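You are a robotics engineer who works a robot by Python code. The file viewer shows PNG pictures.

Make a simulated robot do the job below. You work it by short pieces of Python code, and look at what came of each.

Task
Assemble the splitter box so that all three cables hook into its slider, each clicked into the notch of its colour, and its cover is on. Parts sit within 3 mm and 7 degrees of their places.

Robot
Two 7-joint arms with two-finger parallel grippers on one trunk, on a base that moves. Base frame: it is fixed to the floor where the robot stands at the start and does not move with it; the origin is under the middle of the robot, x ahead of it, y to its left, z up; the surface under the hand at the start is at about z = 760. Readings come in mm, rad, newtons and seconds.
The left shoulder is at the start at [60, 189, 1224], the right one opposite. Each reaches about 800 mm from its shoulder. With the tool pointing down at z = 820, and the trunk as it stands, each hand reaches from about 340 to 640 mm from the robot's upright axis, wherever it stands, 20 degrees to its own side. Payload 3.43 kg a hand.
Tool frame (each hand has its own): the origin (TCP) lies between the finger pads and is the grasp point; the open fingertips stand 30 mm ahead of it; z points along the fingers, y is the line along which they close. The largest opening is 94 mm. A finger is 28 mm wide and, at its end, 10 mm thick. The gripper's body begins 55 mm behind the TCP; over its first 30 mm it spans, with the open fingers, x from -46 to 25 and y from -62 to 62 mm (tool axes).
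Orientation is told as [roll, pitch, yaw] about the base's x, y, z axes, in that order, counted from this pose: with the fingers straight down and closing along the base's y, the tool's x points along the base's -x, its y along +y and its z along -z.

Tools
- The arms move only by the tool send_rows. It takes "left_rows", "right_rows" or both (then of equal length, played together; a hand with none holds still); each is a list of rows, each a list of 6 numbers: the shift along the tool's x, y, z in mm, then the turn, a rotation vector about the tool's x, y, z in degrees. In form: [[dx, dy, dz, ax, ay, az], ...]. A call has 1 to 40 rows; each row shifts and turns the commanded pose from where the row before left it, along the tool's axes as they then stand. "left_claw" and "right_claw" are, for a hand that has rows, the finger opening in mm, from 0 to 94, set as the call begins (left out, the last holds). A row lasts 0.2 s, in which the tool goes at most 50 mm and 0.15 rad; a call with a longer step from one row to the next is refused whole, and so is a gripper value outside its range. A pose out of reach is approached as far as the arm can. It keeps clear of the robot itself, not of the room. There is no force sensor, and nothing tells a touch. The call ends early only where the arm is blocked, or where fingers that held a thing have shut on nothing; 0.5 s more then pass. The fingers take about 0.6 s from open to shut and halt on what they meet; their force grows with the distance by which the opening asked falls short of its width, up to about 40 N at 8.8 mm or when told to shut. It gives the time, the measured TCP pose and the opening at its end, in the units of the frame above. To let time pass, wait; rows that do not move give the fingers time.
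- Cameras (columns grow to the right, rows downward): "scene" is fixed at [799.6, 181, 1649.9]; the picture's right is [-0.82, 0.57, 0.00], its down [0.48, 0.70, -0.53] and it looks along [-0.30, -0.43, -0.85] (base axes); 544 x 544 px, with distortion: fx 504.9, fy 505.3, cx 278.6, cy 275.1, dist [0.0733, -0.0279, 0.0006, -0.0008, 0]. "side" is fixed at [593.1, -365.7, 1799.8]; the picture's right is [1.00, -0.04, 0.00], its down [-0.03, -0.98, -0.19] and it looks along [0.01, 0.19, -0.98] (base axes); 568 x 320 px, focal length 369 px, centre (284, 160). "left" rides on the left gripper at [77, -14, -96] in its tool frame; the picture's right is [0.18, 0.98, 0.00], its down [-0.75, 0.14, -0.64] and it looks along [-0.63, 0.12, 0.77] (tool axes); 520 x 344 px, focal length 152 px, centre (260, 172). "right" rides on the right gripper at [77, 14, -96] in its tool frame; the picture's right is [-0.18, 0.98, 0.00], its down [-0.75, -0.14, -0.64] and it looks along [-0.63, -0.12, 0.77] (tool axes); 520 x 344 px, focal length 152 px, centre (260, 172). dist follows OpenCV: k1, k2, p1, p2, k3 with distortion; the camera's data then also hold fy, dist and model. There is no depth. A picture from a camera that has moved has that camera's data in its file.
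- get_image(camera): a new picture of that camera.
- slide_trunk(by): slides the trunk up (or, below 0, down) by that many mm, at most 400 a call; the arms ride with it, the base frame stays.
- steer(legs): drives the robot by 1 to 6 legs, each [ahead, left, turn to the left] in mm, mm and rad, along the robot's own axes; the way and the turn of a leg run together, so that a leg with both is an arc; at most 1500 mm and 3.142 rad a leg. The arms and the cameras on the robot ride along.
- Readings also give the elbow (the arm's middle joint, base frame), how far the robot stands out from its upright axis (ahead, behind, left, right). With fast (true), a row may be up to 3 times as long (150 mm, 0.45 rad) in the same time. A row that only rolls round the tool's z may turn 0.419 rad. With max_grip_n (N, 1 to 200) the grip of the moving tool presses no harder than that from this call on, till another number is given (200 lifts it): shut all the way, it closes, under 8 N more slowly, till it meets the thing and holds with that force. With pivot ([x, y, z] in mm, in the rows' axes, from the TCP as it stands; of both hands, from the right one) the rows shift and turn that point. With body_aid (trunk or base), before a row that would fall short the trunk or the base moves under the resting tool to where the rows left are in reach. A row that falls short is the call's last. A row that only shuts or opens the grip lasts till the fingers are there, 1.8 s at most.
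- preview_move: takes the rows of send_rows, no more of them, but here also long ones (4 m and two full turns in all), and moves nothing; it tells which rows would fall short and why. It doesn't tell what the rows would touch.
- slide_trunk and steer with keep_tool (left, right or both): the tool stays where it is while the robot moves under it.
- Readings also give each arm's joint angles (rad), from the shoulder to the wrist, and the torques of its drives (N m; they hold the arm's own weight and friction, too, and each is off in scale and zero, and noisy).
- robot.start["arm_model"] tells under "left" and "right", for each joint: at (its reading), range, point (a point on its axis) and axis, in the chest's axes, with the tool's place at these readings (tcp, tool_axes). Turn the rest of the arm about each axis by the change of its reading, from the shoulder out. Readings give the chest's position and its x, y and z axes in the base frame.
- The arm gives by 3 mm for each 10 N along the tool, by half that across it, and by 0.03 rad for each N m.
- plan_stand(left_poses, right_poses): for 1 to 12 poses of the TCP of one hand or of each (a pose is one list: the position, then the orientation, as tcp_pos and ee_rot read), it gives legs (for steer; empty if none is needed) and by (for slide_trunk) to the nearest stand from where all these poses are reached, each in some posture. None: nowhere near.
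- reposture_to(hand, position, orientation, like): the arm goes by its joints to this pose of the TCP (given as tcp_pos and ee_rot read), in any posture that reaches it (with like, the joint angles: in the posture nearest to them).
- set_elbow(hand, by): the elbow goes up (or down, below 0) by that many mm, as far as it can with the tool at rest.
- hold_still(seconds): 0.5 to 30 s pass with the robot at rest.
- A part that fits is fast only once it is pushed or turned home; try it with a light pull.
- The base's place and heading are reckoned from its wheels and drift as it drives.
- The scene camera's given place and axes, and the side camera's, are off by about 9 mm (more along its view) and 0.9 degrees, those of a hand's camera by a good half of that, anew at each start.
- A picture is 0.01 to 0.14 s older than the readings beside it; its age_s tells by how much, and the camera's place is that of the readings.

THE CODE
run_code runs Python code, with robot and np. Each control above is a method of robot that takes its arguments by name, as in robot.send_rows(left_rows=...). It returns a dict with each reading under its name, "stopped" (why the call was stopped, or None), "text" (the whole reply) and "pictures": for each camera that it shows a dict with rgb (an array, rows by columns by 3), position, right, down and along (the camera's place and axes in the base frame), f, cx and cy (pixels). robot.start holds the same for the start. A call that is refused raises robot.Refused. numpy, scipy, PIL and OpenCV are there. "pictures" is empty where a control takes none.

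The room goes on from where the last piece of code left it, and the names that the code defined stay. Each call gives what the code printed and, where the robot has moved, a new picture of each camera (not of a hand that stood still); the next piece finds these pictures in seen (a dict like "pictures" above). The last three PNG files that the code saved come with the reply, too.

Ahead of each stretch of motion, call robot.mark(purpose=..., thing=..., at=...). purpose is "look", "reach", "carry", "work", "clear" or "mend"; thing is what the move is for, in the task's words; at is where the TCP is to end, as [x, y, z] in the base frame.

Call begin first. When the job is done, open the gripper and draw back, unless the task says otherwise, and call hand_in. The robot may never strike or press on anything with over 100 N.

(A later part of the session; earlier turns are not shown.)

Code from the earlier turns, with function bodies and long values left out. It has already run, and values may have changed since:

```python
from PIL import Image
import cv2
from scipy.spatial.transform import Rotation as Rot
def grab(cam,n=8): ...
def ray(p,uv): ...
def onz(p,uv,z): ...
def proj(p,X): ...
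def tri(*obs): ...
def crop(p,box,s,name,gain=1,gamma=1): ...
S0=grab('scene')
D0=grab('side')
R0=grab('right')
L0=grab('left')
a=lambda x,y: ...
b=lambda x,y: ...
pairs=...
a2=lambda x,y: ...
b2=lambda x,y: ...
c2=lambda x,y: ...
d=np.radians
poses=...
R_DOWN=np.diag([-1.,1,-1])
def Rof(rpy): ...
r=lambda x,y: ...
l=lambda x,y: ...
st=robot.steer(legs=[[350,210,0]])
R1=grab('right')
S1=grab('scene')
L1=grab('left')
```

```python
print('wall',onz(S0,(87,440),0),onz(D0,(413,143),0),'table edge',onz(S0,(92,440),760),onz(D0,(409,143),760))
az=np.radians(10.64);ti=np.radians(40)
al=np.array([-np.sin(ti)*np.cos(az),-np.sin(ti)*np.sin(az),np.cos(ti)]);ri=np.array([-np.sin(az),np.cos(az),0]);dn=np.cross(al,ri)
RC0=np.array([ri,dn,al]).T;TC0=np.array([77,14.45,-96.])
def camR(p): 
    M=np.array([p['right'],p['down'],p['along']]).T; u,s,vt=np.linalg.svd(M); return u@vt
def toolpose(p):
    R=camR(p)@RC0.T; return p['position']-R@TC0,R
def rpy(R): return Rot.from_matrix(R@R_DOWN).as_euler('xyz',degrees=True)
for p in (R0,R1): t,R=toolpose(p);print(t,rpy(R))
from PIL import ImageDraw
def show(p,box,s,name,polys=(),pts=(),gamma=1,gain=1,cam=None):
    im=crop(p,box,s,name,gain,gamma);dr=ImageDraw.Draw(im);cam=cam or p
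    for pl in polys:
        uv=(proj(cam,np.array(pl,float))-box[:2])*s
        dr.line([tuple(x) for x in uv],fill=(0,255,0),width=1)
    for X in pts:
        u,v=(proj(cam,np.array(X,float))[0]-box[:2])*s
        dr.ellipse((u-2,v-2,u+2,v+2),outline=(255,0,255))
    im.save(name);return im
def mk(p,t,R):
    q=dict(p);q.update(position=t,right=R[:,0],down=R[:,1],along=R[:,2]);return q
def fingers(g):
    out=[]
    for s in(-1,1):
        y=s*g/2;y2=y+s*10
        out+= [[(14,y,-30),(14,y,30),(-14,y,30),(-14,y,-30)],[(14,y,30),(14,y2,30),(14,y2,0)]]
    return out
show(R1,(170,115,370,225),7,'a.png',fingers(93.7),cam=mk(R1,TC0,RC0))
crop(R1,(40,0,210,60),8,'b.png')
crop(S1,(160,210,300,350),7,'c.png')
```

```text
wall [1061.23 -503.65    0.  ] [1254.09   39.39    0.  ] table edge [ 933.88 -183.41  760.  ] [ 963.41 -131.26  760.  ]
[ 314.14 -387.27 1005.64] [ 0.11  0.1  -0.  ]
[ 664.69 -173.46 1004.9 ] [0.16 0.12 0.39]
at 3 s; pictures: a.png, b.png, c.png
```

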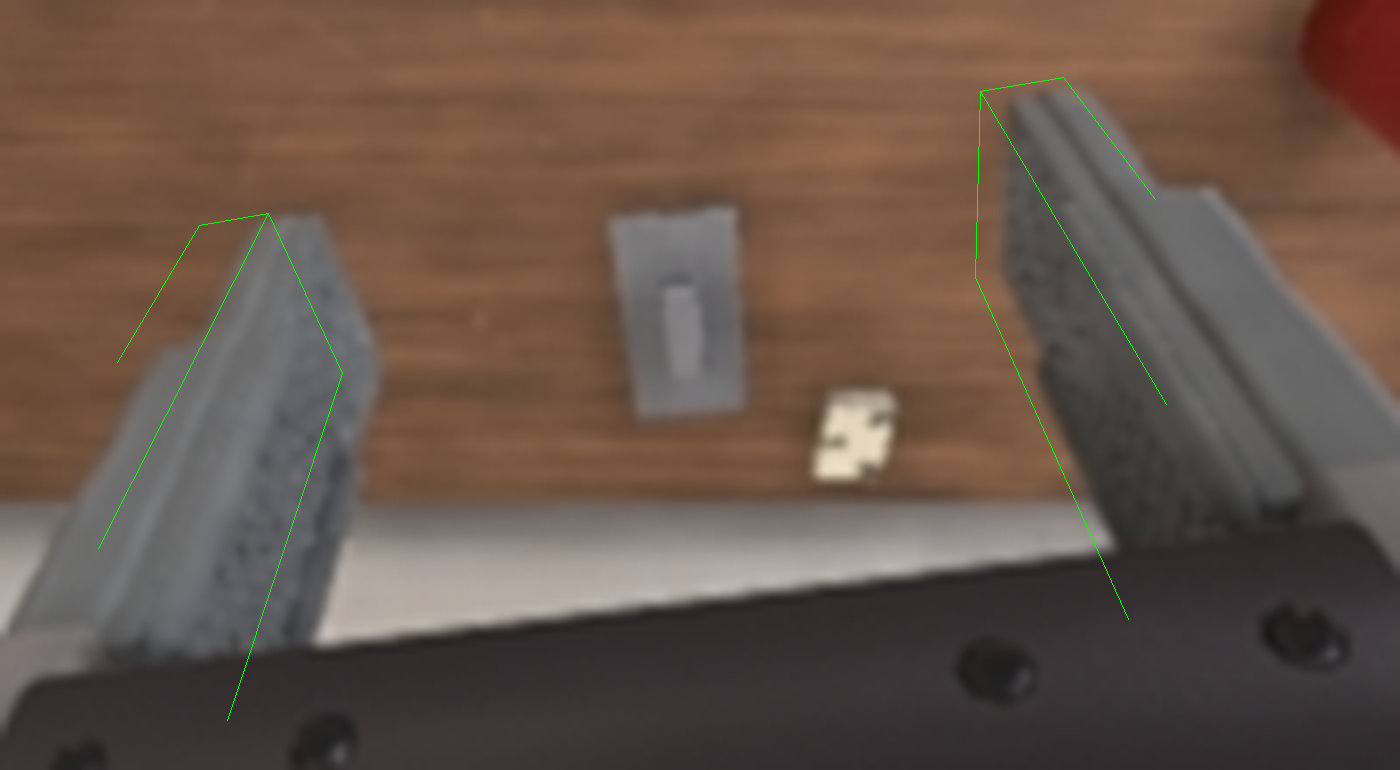

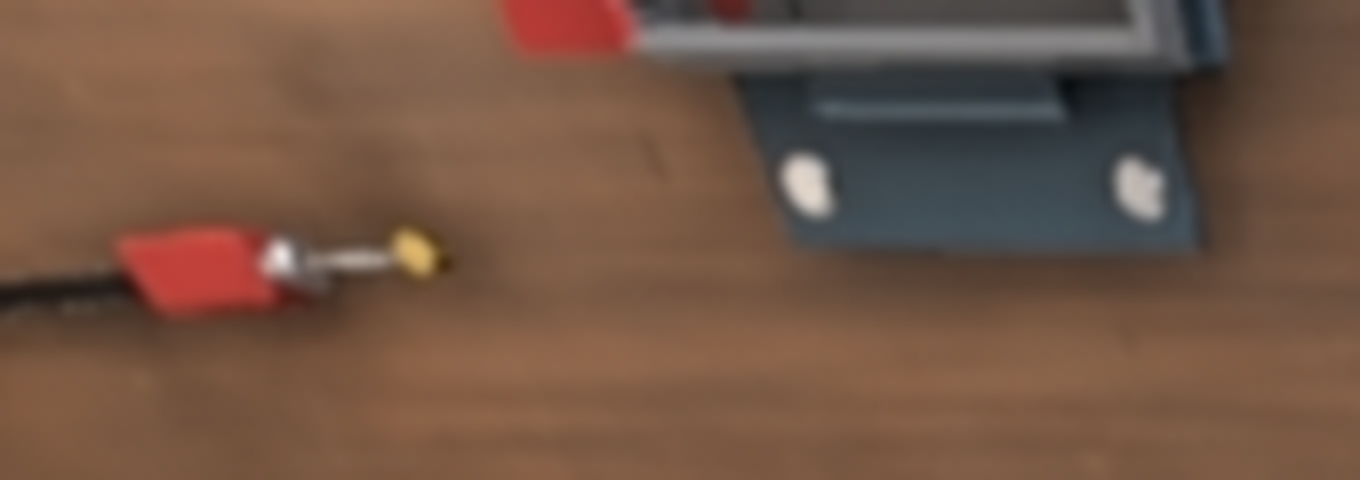

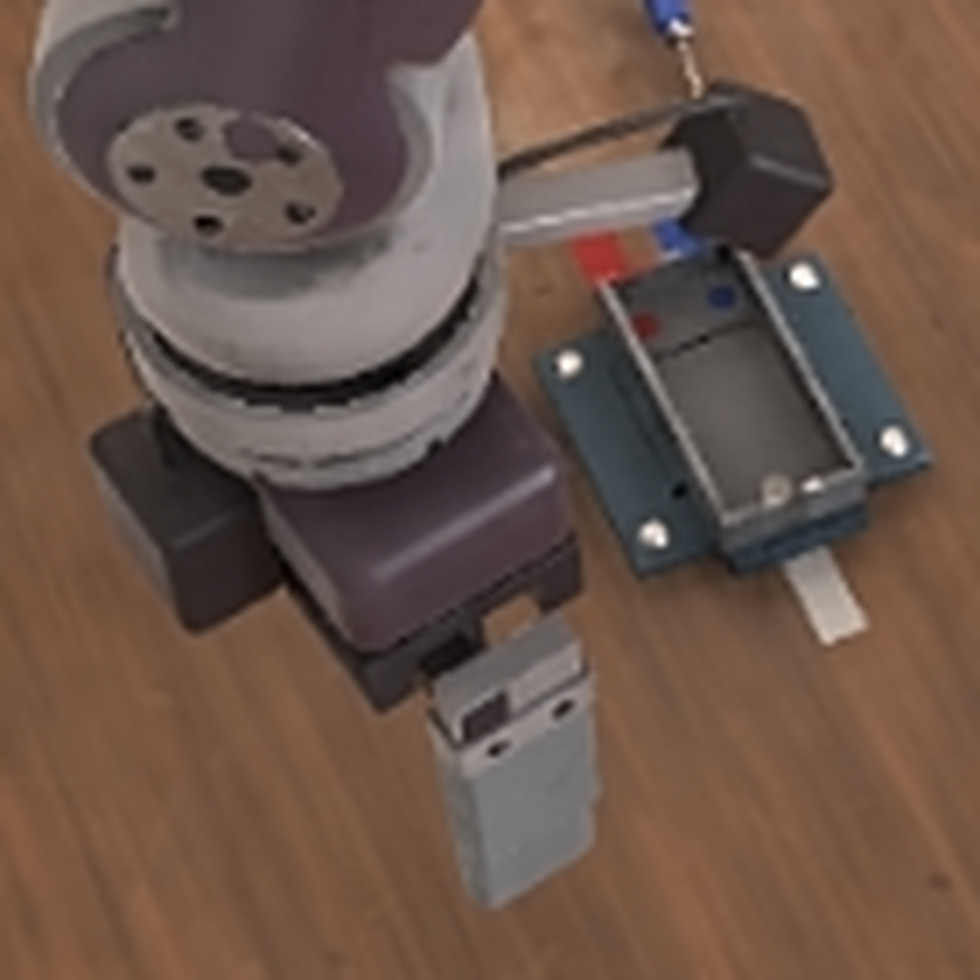

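```python
from scipy.interpolate import PchipInterpolator
CMD={'t':np.array([664.8,-173.7,1005.2]),'e':np.array([0.14,0.1,0.35])}
VIEWS={'R0':R0,'R1':R1}; LOG={}
def Re(e): return Rof(np.radians(e))
def plan(wps,v=200,w=40,wz=70,nmin=2):
    pts=[np.r_[CMD['t'],CMD['e']]]
    for q in wps:
        q=list(q)
        if len(q)==3: q=q+list(pts[-1][3:])
        elif len(q)==4: q=q[:3]+[0,0,q[3]]
        pts.append(np.array(q,float))
    pts=np.array(pts);d=np.diff(pts,axis=0)
    T=np.maximum(np.maximum(np.linalg.norm(d[:,:3],axis=1)/v,np.linalg.norm(d[:,3:],axis=1)/w),1e-3)
    s=np.r_[0,np.cumsum(T)];f=PchipInterpolator(s,pts,axis=0)
    n=max(nmin,int(np.ceil(s[-1]/0.2)))
    while True:
        wt=np.ones(n)
        if n>=3: wt[0]=wt[-1]=0.5
        if n>=7: wt[0]=wt[-1]=0.35;wt[1]=wt[-2]=0.75
        Q=f(np.r_[0,np.cumsum(wt)]/wt.sum()*s[-1]);rows=[]
        for a_,b_ in zip(Q[:-1],Q[1:]):
            Ra,Rb=Re(a_[3:]),Re(b_[3:])
            rows.append(np.r_[Ra.T@(b_[:3]-a_[:3]),Rot.from_matrix(Ra.T@Rb).as_rotvec(degrees=True)])
        rows=np.array(rows)
        if np.linalg.norm(rows[:,:3],axis=1).max()<49 and np.linalg.norm(rows[:,3:],axis=1).max()<8.5: break
        n+=1
    return rows.tolist(),pts[-1]
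def go(wps,claw=None,name=None,v=200,w=40,nmin=2,**kw):
    rows,end=plan(wps,v,w,nmin=nmin)
    if claw is not None: kw['right_claw']=claw
    st=robot.send_rows(right_rows=rows,**kw)
    CMD['t']=end[:3].copy();CMD['e']=end[3:].copy()
    return after(st,name)
def after(st,name):
    global LAST
    LAST=st
    p=grab('right');t,R=toolpose(p)
    p['st']={k:v for k,v in st.items() if k!='pictures'};p['cmd']=np.r_[CMD['t'],CMD['e']]
    print('stopped',st['stopped'],'| cmd',CMD['t'],CMD['e'],'| read',st['right_tcp_pos'],np.degrees(st['right_ee_rot']),'| cam',t,rpy(R),'| gap',st['right_finger_gap'])
    print('  q',st['right_joint angles'],'tau',st['right_joint torques'],'chest',st['chest position'])
    if st['stopped']: print(st['text'])
    if name: VIEWS[name]=p
    return p
def grip(claw,name=None,n=1,**kw):
    return after(robot.send_rows(right_rows=[[0]*6]*n,right_claw=claw,**kw),name)
rows,_=plan([[895,-124,870,-8],[903,-124,790,-8]])
print(robot.preview_move(right_rows=rows)['text'])
robot.mark(purpose='reach',thing='slider',at=[895,-124,870])
R2=go([[895,-124,870,-8]],claw=50,name='R2')
S2=grab('scene');D2=grab('side')
crop(R2,(190,90,350,190),8,'a.png')
```

```text
every row is in reach
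stopped None | cmd [ 895. -124.  870.] [ 0.  0. -8.] | read [895.5, -123.9, 871.9] [-0.17 -0.23 -7.85] | cam [ 895.29 -122.55  872.49] [-0.03 -0.06 -7.89] | gap 50.3
  q [0.298, 1.21, 0.206, 1.065, -0.002, 0.656, -0.152] tau [0.04, -15.7, -9.47, -2.18, -0.16, 0.09, 0.1] chest [350.5, 210.0, 1224.6]
at 6 s; pictures: scene, right, side, a.png
```

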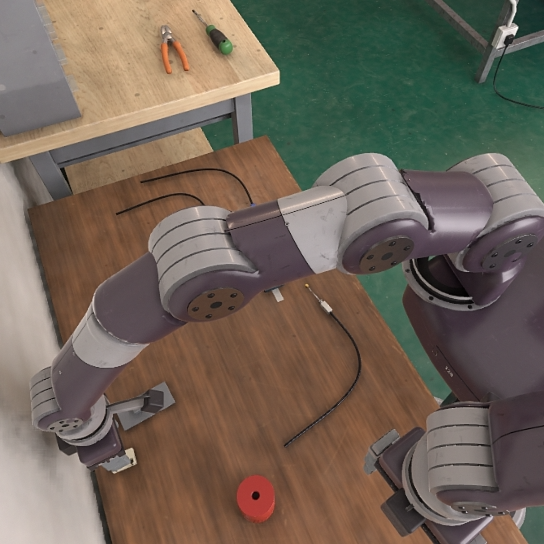

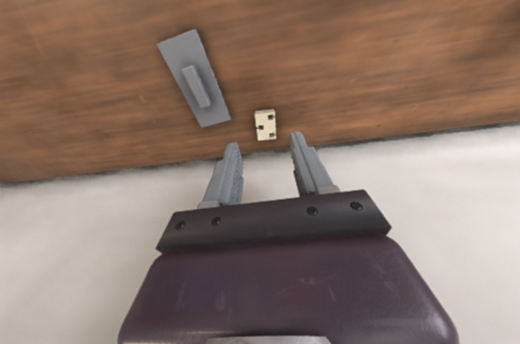

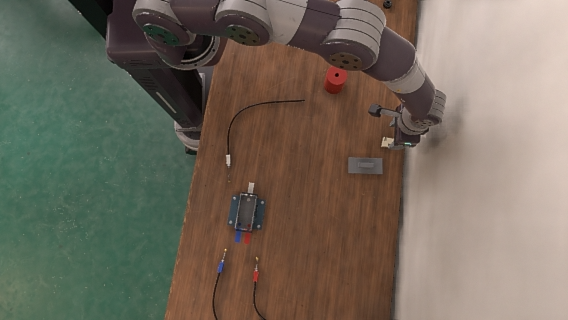

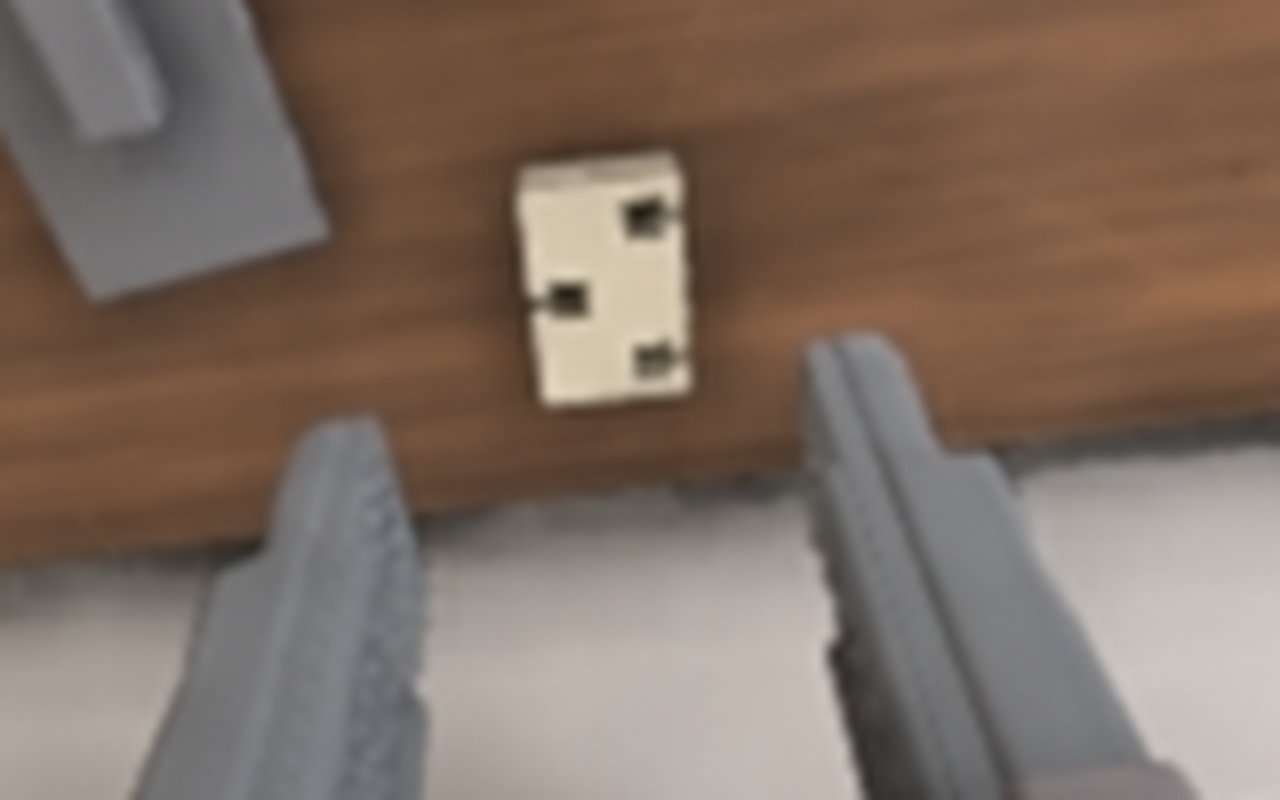

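```python
VIEWS.update(S0=S0,D0=D0,L0=L0,L1=L1)
def ortho(p,z,x0,x1,y0,y1,res=1.,cam=None,mask=None,interp=cv2.INTER_CUBIC):
    cam=cam or p
    xs=np.arange(x0,x1,res)+res/2;ys=np.arange(y1,y0,-res)-res/2
    X,Y=np.meshgrid(xs,ys);Pn=np.stack([X.ravel(),Y.ravel(),np.full(X.size,z)],1)
    uv=proj(cam,Pn)-0.5;ok=((Pn-cam['position'])@cam['along'])>20
    uv[~ok]=-100;uv=np.clip(uv,-100,2000).astype(np.float32).reshape(*X.shape,2)
    im=cv2.remap(p['rgb'].astype(np.float32),uv[...,0],uv[...,1],interp)
    m=cv2.remap((np.ones(p['rgb'].shape[:2]) if mask is None else mask).astype(np.float32),uv[...,0],uv[...,1],cv2.INTER_LINEAR)>0.99
    return im,m
def woodmask(p):
    a=p['rgb'];r,g,b=a[...,0],a[...,1],a[...,2]
    m=(r>g*1.2)&(r<g*1.75)&(g>b*1.1)&(r>70)&(g<150)
    m[:2]=0;m[-2:]=0;m[:,:2]=0;m[:,-2:]=0
    return cv2.erode(m.astype(np.uint8),np.ones((5,5),np.uint8))
def hp(im,m,s1=1.2,s2=6):
    g=np.log(np.clip(im.mean(2),1,None));m=m.astype(np.float32)
    B=lambda s:cv2.GaussianBlur(g*m,(0,0),s)/np.maximum(cv2.GaussianBlur(m,(0,0),s),1e-3)
    return (B(s1)-B(s2))*m
out=[]
for k in ['S0','D0','R0','R1','R2','L1']:
    im,m=ortho(VIEWS[k],760,350,1000,-550,100,mask=woodmask(VIEWS[k]));out.append(np.clip(128+hp(im,m)*2000,0,255))
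Image.fromarray(np.vstack([np.hstack(out[:3]),np.hstack(out[3:])]).astype(np.uint8)).save('a.png')
```

```text
at 6 s; pictures: a.png
```

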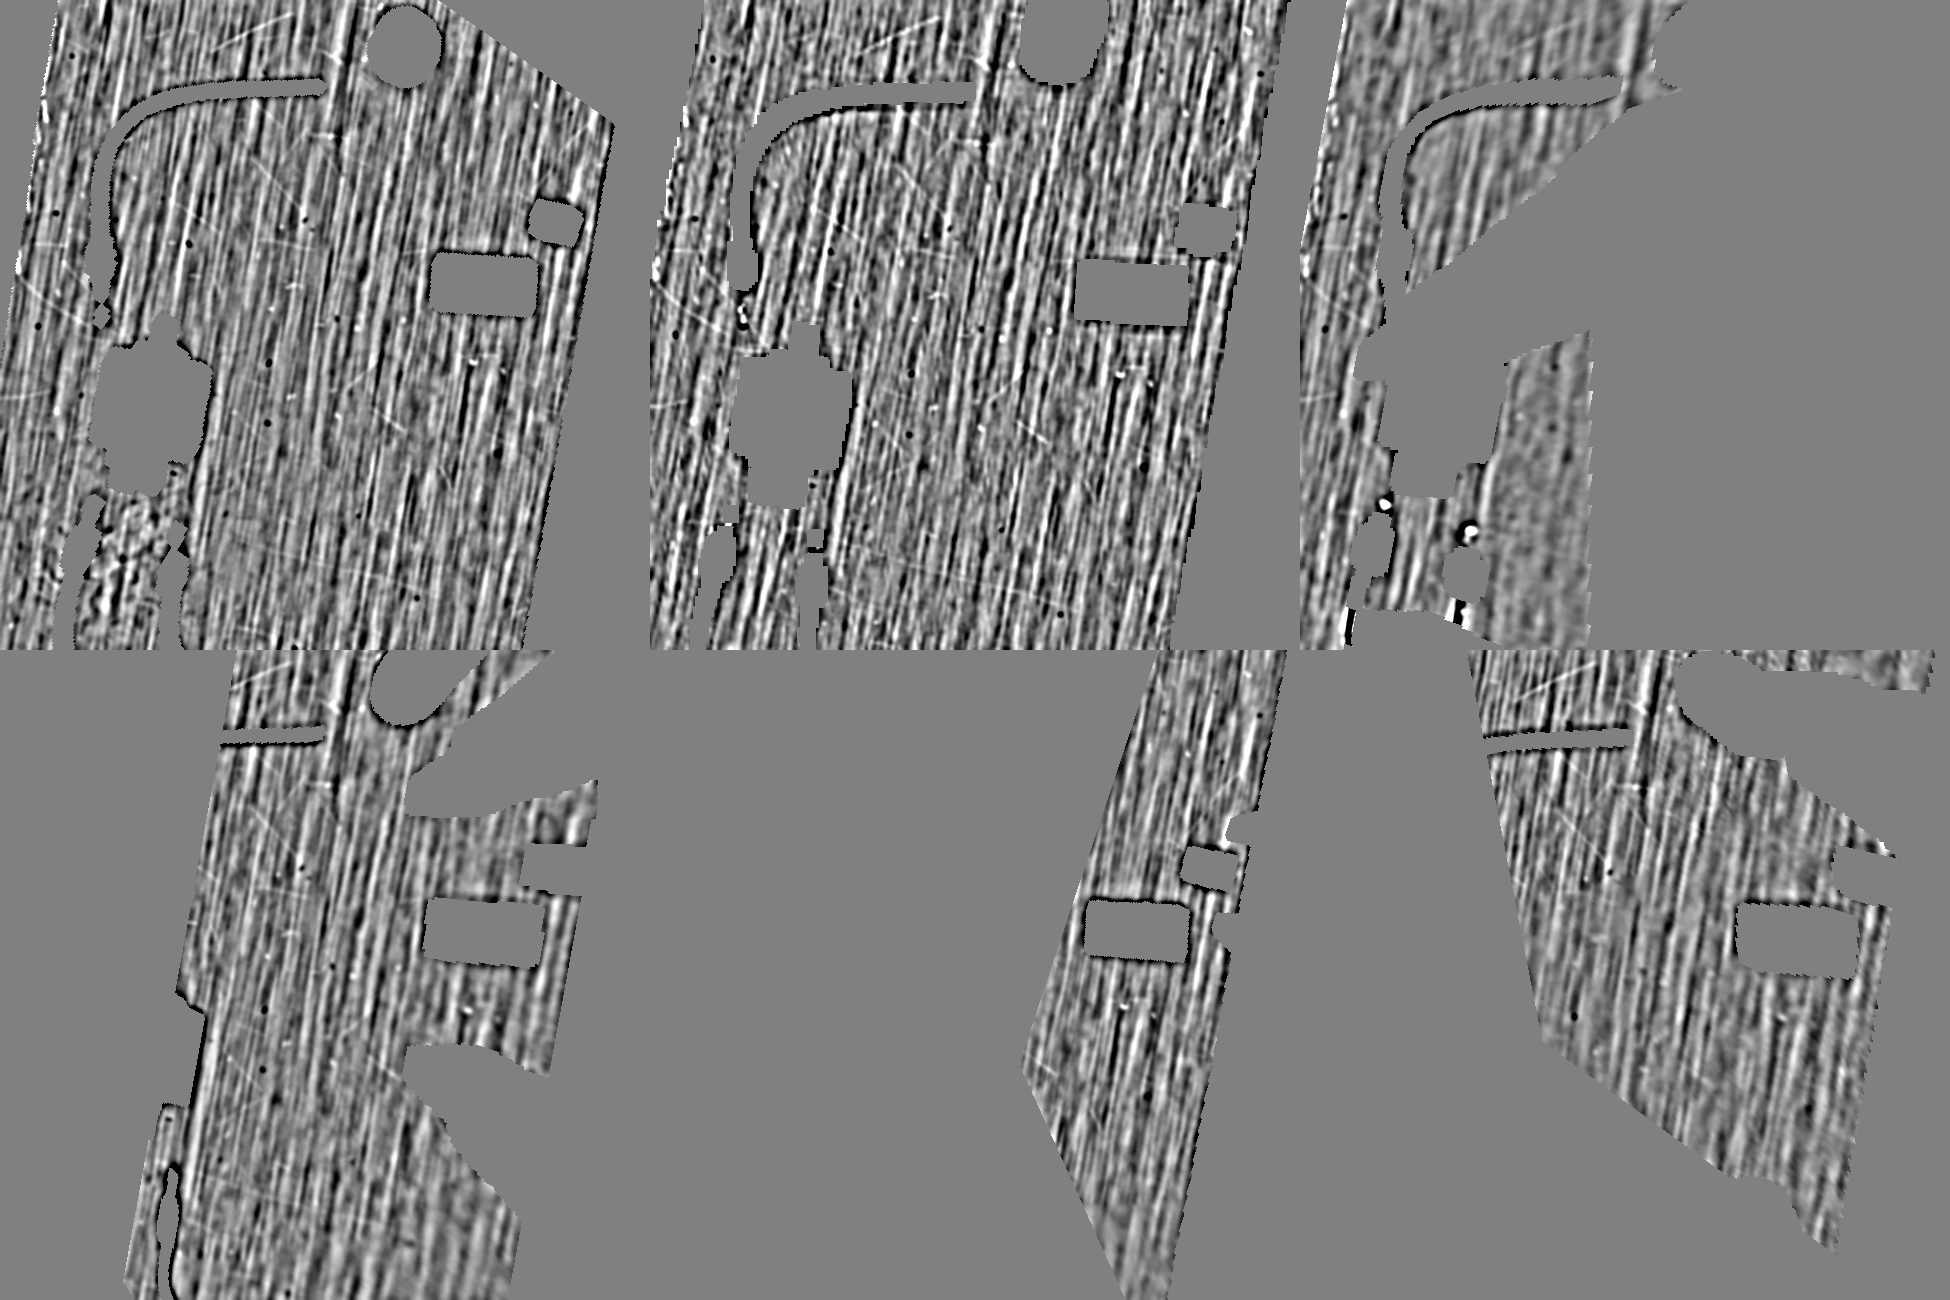

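```python
from scipy.optimize import least_squares
KIND=lambda k:{'S':'scene','D':'side','R':'right','L':'left'}[k[0]]
PAR={'scene':np.zeros(6),'side':np.zeros(6),'right':np.zeros(6),'left':np.zeros(6),'z':np.array([760.]),'drift':np.zeros(3),'fing':np.array([12.,0,30]),'tilt':np.zeros(2)}
def rv(v): return cv2.Rodrigues(np.radians(np.array(v,float)))[0]
def cam(k,P=None):
    P=P or PAR;p=VIEWS[k];c=P[KIND(k)]
    if '_R' not in p: p['_R']=camR(p)
    R=p['_R'];t=p['position']+R@c[:3];R=R@rv(c[3:])
    if 'n'+k in P:
        n=P['n'+k];t=t+n[:3];R=rv(n[3:])@R
    if k in('R0','L0'):
        Z=rv([0,0,P['drift'][2]]);t=Z@t+np.r_[P['drift'][:2],0];R=Z@R
    if k[0] in 'RL':
        Z=rv(np.r_[P['tilt'],0]);c0=np.array([500,-300,800.]);t=Z@(t-c0)+c0;R=Z@R
    return mk(p,t,R)
def handcam(P=None):
    P=P or PAR;c=P['right'];return mk(R0,TC0+RC0@c[:3],RC0@rv(c[3:]))
def tool(k):
    c=cam(k);h=handcam();R=camR(c)@camR(h).T;return c['position']-R@h['position'],R
EXT=(280,1020,-700,250)
def prep(k):
    p=VIEWS[k];c=cam(k);z=PAR['z'][0]
    im,m=ortho(p,z,*EXT,cam=c,mask=woodmask(p))
    if k[0] in 'RL':
        X,Y=np.meshgrid(np.arange(EXT[0],EXT[1])+.5,np.arange(EXT[3],EXT[2],-1)-.5)
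        m&=np.hypot(X-c['position'][0],Y-c['position'][1])<1.7*(c['position'][2]-z)
    m=cv2.erode(m.astype(np.uint8),np.ones((7,7),np.uint8))>0
    return np.clip(hp(im,m,1.3,5),-.06,.06).astype(np.float32),m,c
def match(A,B,sr=15,hw=22,step=30,thr=0.6):
    (a,ma,ca),(b,mb,cb)=A,B;out=[];z=PAR['z'][0]
    for i in range(hw+sr,a.shape[0]-hw-sr,step):
        for j in range(hw+sr,a.shape[1]-hw-sr,step):
            sl=np.s_[i-hw:i+hw+1,j-hw:j+hw+1]
            if ma[sl].mean()<.97 or mb[sl].mean()<.9: continue
            r=cv2.matchTemplate(b[i-hw-sr:i+hw+sr+1,j-hw-sr:j+hw+sr+1],a[sl],cv2.TM_CCOEFF_NORMED)
            y,x=np.unravel_index(r.argmax(),r.shape)
            if r.max()<thr or min(x,y)<1 or y>=r.shape[0]-1 or x>=r.shape[1]-1: continue
            q=r[y-1:y+2,x-1:x+2].astype(float)
            g=np.array([q[1,2]-q[1,0],q[2,1]-q[0,1]])/2;hxy=(q[2,2]+q[0,0]-q[0,2]-q[2,0])/4
            H=-np.array([[q[1,2]+q[1,0]-2*q[1,1],hxy],[hxy,q[2,1]+q[0,1]-2*q[1,1]]])
            if np.linalg.eigvalsh(H)[0]<=1e-3: continue
            d=np.linalg.solve(H,g)
            if abs(d).max()>2: continue
            dx,dy=x-sr+d[0],y-sr+d[1]
            Xa=np.array([EXT[0]+j+.5,EXT[3]-i-.5,z]);Xb=Xa+[dx,-dy,0]
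            F=np.diag([1,-1]);C=np.linalg.inv(F@H@F)*(1.05-r.max())*0.06+np.eye(2)*0.04
            out.append((proj(ca,Xa)[0],proj(cb,Xb)[0],np.linalg.cholesky(np.linalg.inv(C)).T))
    return out
def normc(p,uv):
    uv=np.array(uv,float).reshape(-1,2)
    if 'dist' in p:
        K=np.array([[p['f'],0,p['cx']],[0,p['fy'],p['cy']],[0,0,1]]);xy=cv2.undistortPoints(uv[:,None],K,np.array(p['dist']))[:,0]
    else: xy=(uv-[p['cx'],p['cy']])/p['f']
    return np.c_[xy,np.ones(len(xy))]
def back(c,n,z):
    d=n@np.array([c['right'],c['down'],c['along']]);return c['position'][:2]+d[:,:2]*((z-c['position'][2])/d[:,2:])
MATCH={}
def domatch(prs,sr):
    pr={k:prep(k) for k in {k for q in prs for k in q}}
    for a_,b_ in prs:
        m=match(pr[a_],pr[b_],sr)
        if len(m)>3: MATCH[a_,b_]=(normc(VIEWS[a_],[x[0] for x in m]),normc(VIEWS[b_],[x[1] for x in m]),np.array([x[2] for x in m]))
f1=lambda x,y:(170+x/7,115+y/7);f2=lambda x,y:(190+x/8,90+y/8)
FO=[(93.7,1,-1,f1(322,215),.5),(93.7,1,1,f1(1012,98),.5),(93.7,-1,-1,f1(379,352),1),(93.7,-1,1,f1(1003,268),1),(50.3,1,-1,f2(372,415),.5),(50.3,1,1,f2(808,343),.5)]
def resid(P,verbose=False):
    r=[];cs={k:cam(k,P) for k in {k for q in MATCH for k in q}};z=P['z'][0]
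    for (a_,b_),(na,nb,W) in MATCH.items():
        d=back(cs[a_],na,z)-back(cs[b_],nb,z);e=np.einsum('nij,nj->ni',W,d)
        n=np.linalg.norm(e,axis=1,keepdims=True)+1e-9;r.append((e*np.sqrt(4*np.log1p(n*n/4))/n).ravel())
        if verbose: print(a_,b_,len(d),np.median(abs(d),0),round(np.median(n),2),end=' | ')
    h=handcam(P);w,o,zt=P['fing']
    for g,sx,sy,uv,s in FO:
        e=proj(h,[sx*w,sy*(g/2+o),zt])[0]-uv;r.append(e/s)
        if verbose: print('f',e,end='')
    r+=[(P['fing']-[12,0,30])/[1.5,.5,.4],P['scene']/[6,6,9,.6,.6,.6],P['side']/[6,6,9,.6,.6,.6],P['right']/[3.5,3.5,5,.35,.35,.35],P['left']/[3.5,3.5,5,.35,.35,.35],(P['z']-760)/8,P['drift']/[6,6,.5],P['tilt']/.08]
    for k in P:
        if k[0]=='n': r.append(P[k]/[.7,.7,.7,.1,.1,.1])
    return np.concatenate(r)
def solve(verbose=True):
    for q in MATCH:
        for k in q:
            if k[0] in 'RL' and 'n'+k not in PAR: PAR['n'+k]=np.zeros(6)
    ks=list(PAR);ix=np.cumsum([0]+[len(PAR[k]) for k in ks])
    un=lambda x:{k:x[ix[i]:ix[i+1]] for i,k in enumerate(ks)}
    s=least_squares(lambda x:resid(un(x)),np.concatenate([PAR[k] for k in ks]),x_scale='jac',max_nfev=25)
    PAR.update(un(s.x));sd=un(np.sqrt(np.diag(np.linalg.inv(s.jac.T@s.jac))))
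    if verbose:
        resid(PAR,True);print()
        for k in ks: print(k,PAR[k],'+-',sd[k])
prs=[('D0','S0'),('R0','S0'),('R1','S0'),('R2','S0'),('L1','S0'),('L0','S0'),('R2','D0'),('R1','D0'),('R0','D0'),('L1','D0'),('R2','R1')]
import time;t0=time.time()
domatch(prs,18);solve(False);domatch(prs,4);solve();print(time.time()-t0)
```

```text
D0 S0 261 [0.04 0.13] 0.27 | R0 S0 60 [0.17 0.31] 0.59 | R1 S0 161 [0.05 0.14] 0.34 | R2 S0 37 [0.03 0.07] 0.22 | L1 S0 117 [0.08 0.14] 0.45 | L0 S0 109 [0.13 0.26] 0.49 | R2 D0 50 [0.04 0.1 ] 0.25 | R1 D0 165 [0.07 0.18] 0.36 | R0 D0 64 [0.13 0.25] 0.55 | L1 D0 142 [0.1  0.22] 0.46 | R2 R1 7 [0.18 0.16] 0.55 | f [-0.45 -0.2 ]f [0.2  0.01]f [-0.01  0.56]f [ 0.28 -0.78]f [0.57 0.06]f [-0.42  0.16]
scene [ -2.71  -3.67 -10.6    0.08   0.34  -0.01] +- [1.22 1.21 2.25 0.02 0.07 0.12]
side [ 4.63 -1.44  8.89  0.23 -0.15 -0.39] +- [1.26 0.88 2.56 0.02 0.04 0.14]
right [-5.86  1.6  -4.3  -0.06  0.22 -0.19] +- [0.37 0.54 1.51 0.09 0.11 0.12]
left [ 2.09 -2.59 -0.6   0.48 -0.24  0.41] +- [1.27 1.14 1.75 0.09 0.12 0.13]
z [758.07] +- [1.71]
drift [4.03 0.92 0.08] +- [1.5  1.42 0.09]
fing [12.72  0.3  30.02] +- [0.44 0.37 0.4 ]
tilt [0.01 0.01] +- [0.07 0.06]
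nR0 [ 0.31  0.   -0.22  0.    0.02 -0.02] +- [0.62 0.61 0.54 0.06 0.07 0.08]
nR1 [ 0.52  0.13  0.56 -0.    0.01  0.04] +- [0.56 0.53 0.44 0.06 0.07 0.06]
nR2 [-0.81 -0.2  -0.29  0.   -0.04  0.01] +- [0.62 0.58 0.55 0.06 0.08 0.06]
nL1 [ 0.15  0.06  0.2  -0.05  0.04 -0.02] +- [0.61 0.6  0.55 0.07 0.07 0.08]
nL0 [-0.25  0.01 -0.25  0.04 -0.   -0.02] +- [0.62 0.61 0.56 0.07 0.07 0.08]
4.1103925704956055
at 6 s; pictures: none, as the robot has not moved
```

```python
cS,cD=cam('S0'),cam('D0')
for k,(u,v) in pairs.items(): print(k,*tri((cS,u),(cD,v)))
for k,w in (('p1',f2(567,299)),('p2',f2(643,217)),('p3',f2(653,359))):
    u,v=pairs[k];print(k,*tri((cS,u),(cD,v),(cam('R2'),w)))
zt=PAR['z'][0]
print('bottom near corners',onz(cam('R2'),f2(519,167),zt),onz(cam('R2'),f2(675,151),zt))
for z in (768,770,772):
    print(z,[onz(cam('R2'),f2(*q),z)[:2] for q in [(517,192),(684,174),(693,391),(541,407)]])
def oshow(k,z,cx,cy,hw,hh=None,res=0.1,ang=0,grid=10,gamma=1,c=None,polys=()):
    hh=hh or hw;c=c or cam(k);p=VIEWS[k]
    u=np.arange(-hw,hw,res)+res/2;v=np.arange(hh,-hh,-res)-res/2;U,V=np.meshgrid(u,v);ca,sa=np.cos(np.radians(ang)),np.sin(np.radians(ang))
    Pn=np.stack([cx+ca*U-sa*V,cy+sa*U+ca*V,U*0+z],-1).reshape(-1,3)
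    uv=(proj(c,Pn)-.5).astype(np.float32).reshape(*U.shape,2)
    im=cv2.remap(p['rgb'].astype(np.float32),uv[...,0],uv[...,1],cv2.INTER_LANCZOS4)
    im=Image.fromarray((255*(np.clip(im,0,255)/255)**gamma).astype(np.uint8));dr=ImageDraw.Draw(im)
    tp=lambda x,y:((x+hw)/res,(hh-y)/res)
    for x in np.arange(-(hw//grid)*grid,hw+1,grid):
        for y in np.arange(-(hh//grid)*grid,hh+1,grid):
            a_,b_=tp(x,y);dr.line((a_-3,b_,a_+3,b_),fill=(0,255,255));dr.line((a_,b_-3,a_,b_+3),fill=(0,255,255))
            if y==0: dr.text((a_+2,2),str(int(x)),fill=(255,255,0))
            if x==0: dr.text((2,b_-5),str(int(y)),fill=(255,255,0))
    for pl in polys: dr.line([tp(*q) for q in pl],fill=(0,255,0))
    dr.text((20,14),f'{k} z={z}',fill=(255,255,255));return im
def cat(ims,name,vert=False):
    Image.fromarray((np.vstack if vert else np.hstack)([np.array(i) for i in ims])).save(name)
cat([oshow(k,770,906,-123,30,ang=-11) for k in('R2','S0')],'a.png')
```

```text
ballB [ 437.73 -407.29  767.5 ] [0.31, 0.31]
ballR [ 522.13 -431.43  767.46] [0.59, 0.59]
ballW [ 447.47 -221.07  766.37] [0.23, 0.23]
s1 [ 450.63 -332.85  766.49] [0.21, 0.21]
s2 [ 527.63 -346.99  766.43] [0.15, 0.15]
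s3 [ 539.36 -281.31  766.94] [0.31, 0.31]
s4 [ 462.28 -267.29  767.56] [0.18, 0.18]
c1 [ 466.15 -349.06  782.53] [0.36, 0.36]
c2 [ 509.17 -356.3   781.95] [0.75, 0.75]
c3 [ 525.13 -265.03  784.22] [0.02, 0.02]
c4 [ 481.29 -257.92  782.75] [0.35, 0.35]
tagW1 [ 516.85 -225.62  759.58] [0.65, 0.65]
tagW2 [ 502.12 -223.44  758.49] [0.46, 0.46]
fB [ 424.81 -451.36  767.11] [0.45, 0.45]
fR [ 517.69 -476.65  768.37] [0.29, 0.29]
fW [ 444.73 -158.12  768.88] [0.34, 0.34]
p1 [ 902.62 -129.29  769.46] [0.07, 0.07]
p2 [ 892.92 -113.41  767.97] [0.29, 0.29]
p3 [ 917.8  -117.8   770.17] [0.24, 0.24]
k1 [ 782.44 -206.05  762.94] [0.82, 0.82]
k2 [ 785.41 -160.41  762.83] [0.56, 0.56]
k3 [ 881.2  -165.75  763.76] [0.43, 0.43]
k4 [ 878.9  -211.34  762.8 ] [0.18, 0.18]
p1 [ 902.57 -129.41  769.4 ] [0.15, 0.15, 0.25]
p2 [ 892.99 -113.33  768.19] [0.21, 0.4, 0.25]
p3 [ 917.78 -117.99  770.16] [0.27, 0.33, 0.35]
bottom near corners [ 882.02 -131.59  758.07] [ 887.83 -105.47  758.07]
768 [array([ 882.72, -131.93]), array([ 888.55, -104.88]), array([ 927.36, -113.18]), array([ 921.67, -140.99])]
770 [array([ 882.08, -131.65]), array([ 887.85, -104.86]), array([ 926.27, -113.08]), array([ 920.64, -140.61])]
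772 [array([ 881.43, -131.36]), array([ 887.15, -104.84]), array([ 925.19, -112.98]), array([ 919.61, -140.24])]
at 6 s; pictures: a.png
```

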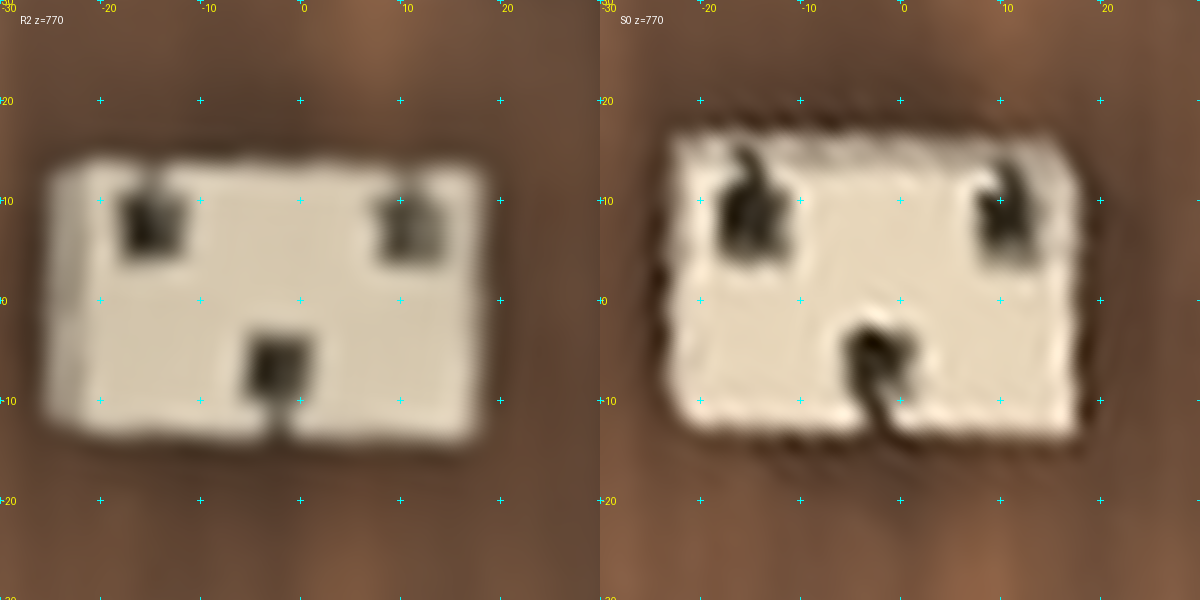

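```python
for k,u,v in [('dB',a(477,437),b(276,589)),('dR',a(401,466),b(344,598)),('dW',a(531,630),b(340,417))]: print(k,*tri((cS,u),(cD,v)))
cat([oshow(k,z,495.2,-307,35,65,res=.14,ang=-10.2,gamma=.7) for k,z in(('S0',783),('D0',783),('R0',783))],'a.png')
cat([oshow(k,z,495.2,-307,35,65,res=.14,ang=-10.2,gamma=.7) for k,z in(('S0',765),('D0',765),('R0',765))],'b.png')
cat([oshow(k,z,495.2,-307,35,65,res=.14,ang=-10.2,gamma=.7) for k,z in(('L0',783),('R1',783),('R1',765))],'c.png')
```

```text
dB [ 475.68 -339.61  767.94] [0.46, 0.46]
dR [ 501.63 -343.57  768.75] [0.23, 0.23]
dW [ 501.16 -273.19  767.72] [0.3, 0.3]
at 6 s; pictures: a.png, b.png, c.png
```

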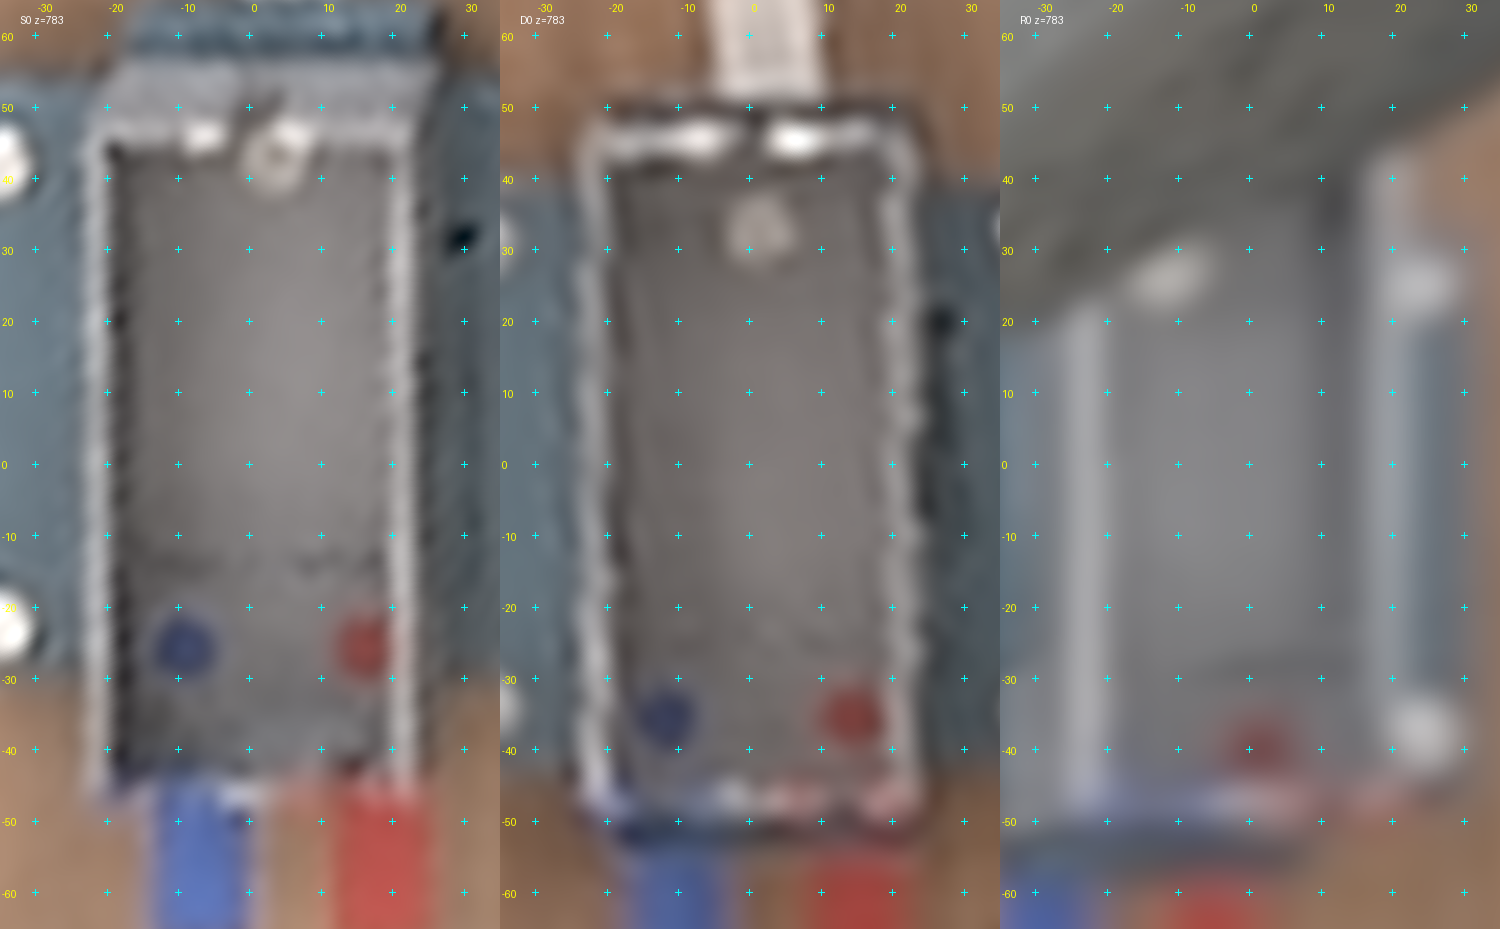

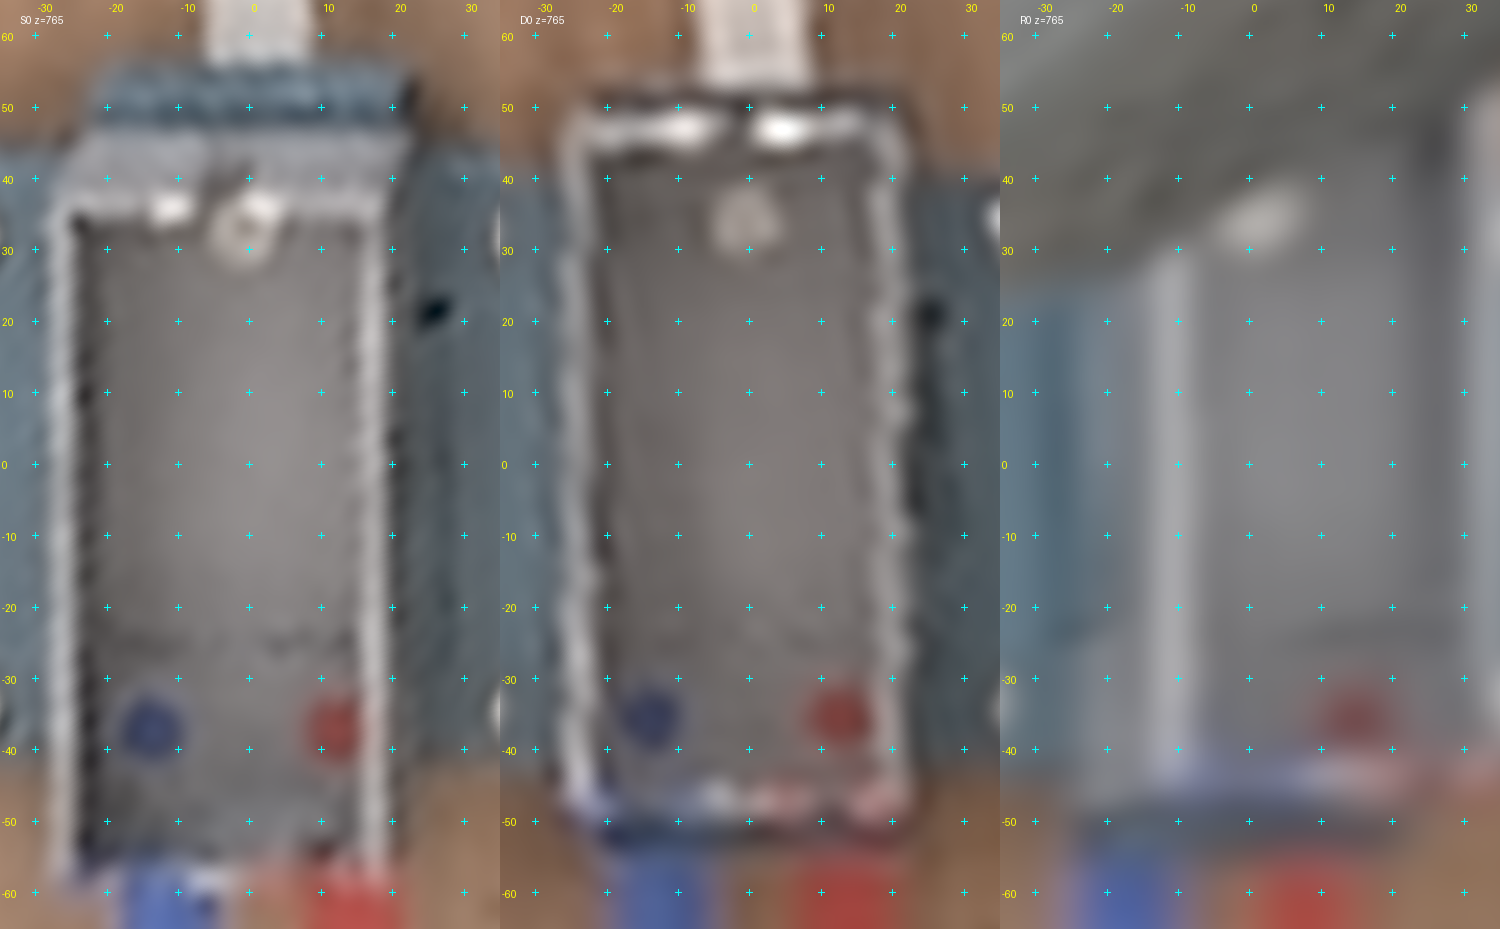

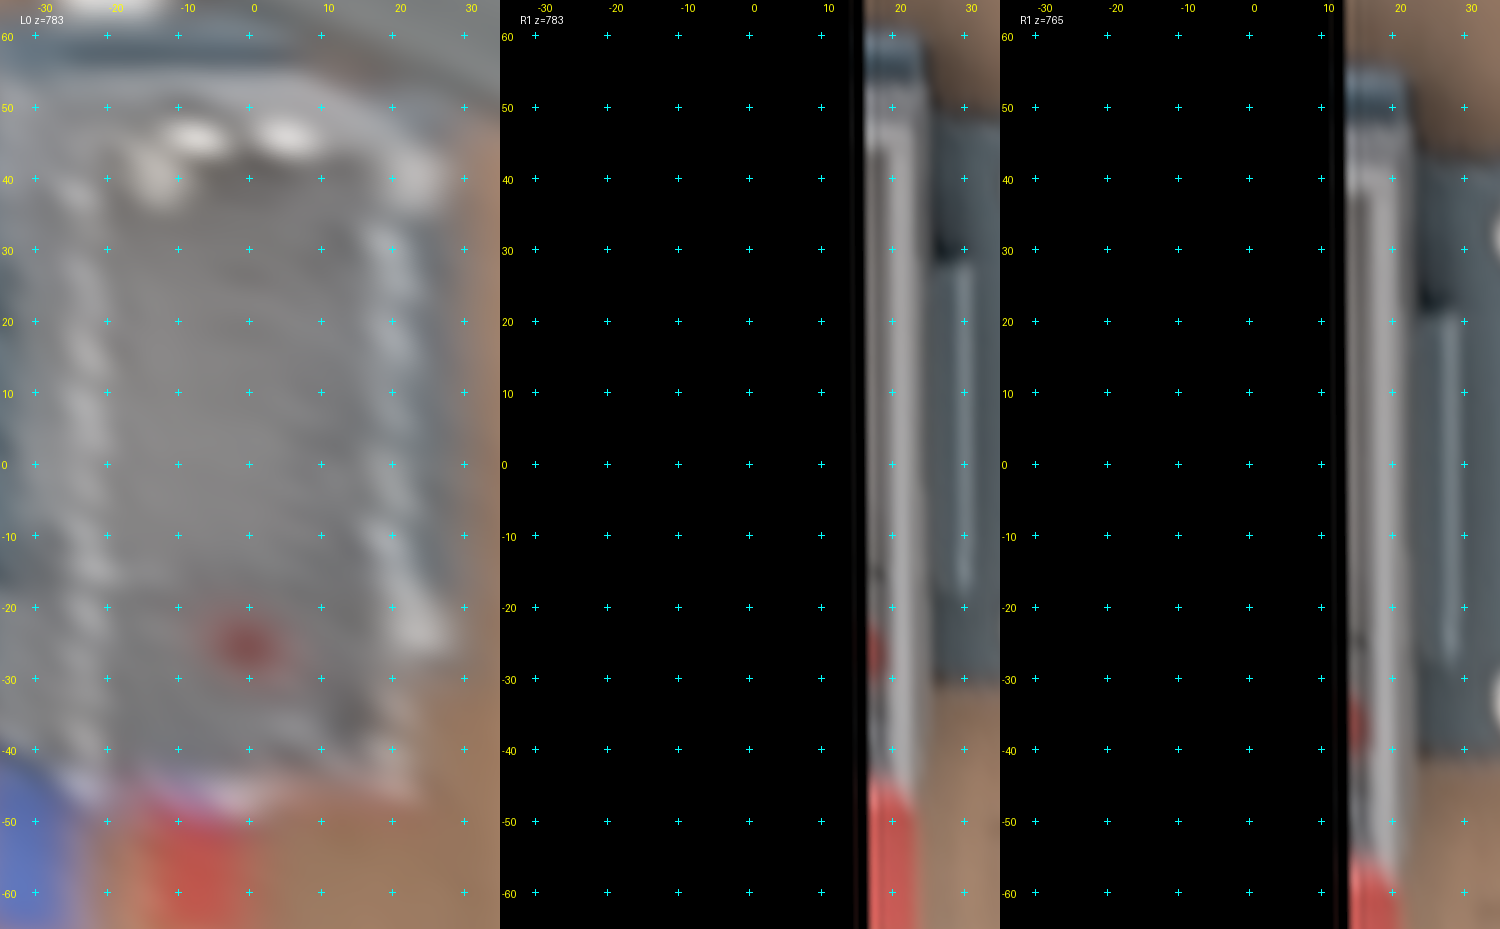

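```python
def reg(k,extra=(),verbose=False):
    prs=[(k,'S0'),(k,'D0')]+[(k,e) for e in extra]
    domatch(prs,6);solve(False);domatch(prs,3);solve(verbose)
    t,R=tool(k);print(k,'tool',t,rpy(R),'minus cmd',t-VIEWS[k]['cmd'][:3],'noise',PAR.get('n'+k),'z',PAR['z'],'hand',PAR['right'],[len(MATCH[q][0]) for q in prs if q in MATCH])
t,R=tool('R2');print(t,rpy(R))
robot.mark(purpose='reach',thing='slider',at=[904,-123,791])
R3=go([[904,-123,803,-12.2]],claw=42,name='R3')
reg('R3',['R2'],True)
cat([oshow(k,769.5,904.1,-122.4,30,ang=-12.2) for k in('R2','R3')],'a.png')
show(R3,(190,95,350,195),8,'b.png',fingers(42),cam=handcam())
```

```text
[ 894.57 -122.74  872.19] [-0.02 -0.09 -7.88]
stopped None | cmd [ 904. -123.  803.] [  0.    0.  -12.2] | read [903.6, -124.4, 804.8] [ -0.23   0.   -12.26] | cam [ 901.97 -123.22  806.19] [ -0.13  -0.12 -12.17] | gap 42.3
  q [0.29, 1.457, 0.154, 0.852, -0.005, 0.675, -0.068] tau [-0.08, -16.76, -9.14, -1.89, -0.09, -0.04, 0.13] chest [350.8, 209.9, 1224.6]
D0 S0 261 [0.04 0.13] 0.27 | R0 S0 60 [0.17 0.31] 0.59 | R1 S0 161 [0.05 0.14] 0.34 | R2 S0 37 [0.03 0.07] 0.21 | L1 S0 117 [0.08 0.14] 0.44 | L0 S0 109 [0.13 0.26] 0.49 | R2 D0 50 [0.04 0.11] 0.24 | R1 D0 165 [0.07 0.18] 0.37 | R0 D0 64 [0.14 0.24] 0.55 | L1 D0 142 [0.1  0.22] 0.46 | R2 R1 7 [0.19 0.17] 0.55 | R3 S0 14 [0.02 0.08] 0.18 | R3 D0 19 [0.03 0.07] 0.17 | R3 R2 19 [0.02 0.08] 0.15 | f [-0.41 -0.15]f [ 0.16 -0.02]f [0.07 0.64]f [ 0.27 -0.76]f [0.56 0.1 ]f [-0.41  0.14]
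scene [ -3.39  -4.04 -10.19   0.08   0.39   0.06] +- [1.16 1.18 1.93 0.02 0.07 0.11]
side [ 4.18 -1.33  9.12  0.23 -0.13 -0.3 ] +- [1.21 0.85 2.27 0.02 0.04 0.13]
right [-5.77  1.62 -4.65 -0.06  0.17 -0.15] +- [0.36 0.53 1.5  0.09 0.1  0.12]
left [ 1.82 -2.31 -0.44  0.48 -0.31  0.46] +- [1.13 1.12 1.74 0.09 0.12 0.13]
z [758.63] +- [1.55]
drift [4.05 1.57 0.07] +- [1.35 1.35 0.08]
fing [12.78  0.37 30.02] +- [0.44 0.37 0.4 ]
tilt [0.03 0.02] +- [0.07 0.06]
nR0 [ 0.34 -0.05 -0.21 -0.01  0.01 -0.03] +- [0.62 0.61 0.54 0.06 0.07 0.08]
nR1 [ 0.55 -0.07  0.52 -0.01  0.    0.01] +- [0.54 0.51 0.42 0.05 0.06 0.05]
nR2 [-0.89 -0.89 -0.24 -0.01 -0.06 -0.02] +- [0.47 0.46 0.42 0.06 0.07 0.05]
nL1 [ 0.2  -0.01  0.17 -0.05  0.04 -0.03] +- [0.61 0.6  0.55 0.07 0.07 0.08]
nL0 [-0.29  0.07 -0.23  0.04 -0.   -0.01] +- [0.61 0.6  0.55 0.07 0.07 0.08]
nR3 [ 0.01  0.96 -0.04  0.05  0.03  0.06] +- [0.49 0.48 0.48 0.06 0.08 0.06]
R3 tool [ 901.94 -122.11  806.05] [ -0.07  -0.05 -12.12] minus cmd [-2.06  0.89  3.05] noise [ 0.01  0.96 -0.04  0.05  0.03  0.06] z [758.63] hand [-5.77  1.62 -4.65 -0.06  0.17 -0.15] [14, 19, 19]
at 7 s; pictures: scene, right, side, a.png, b.png
```

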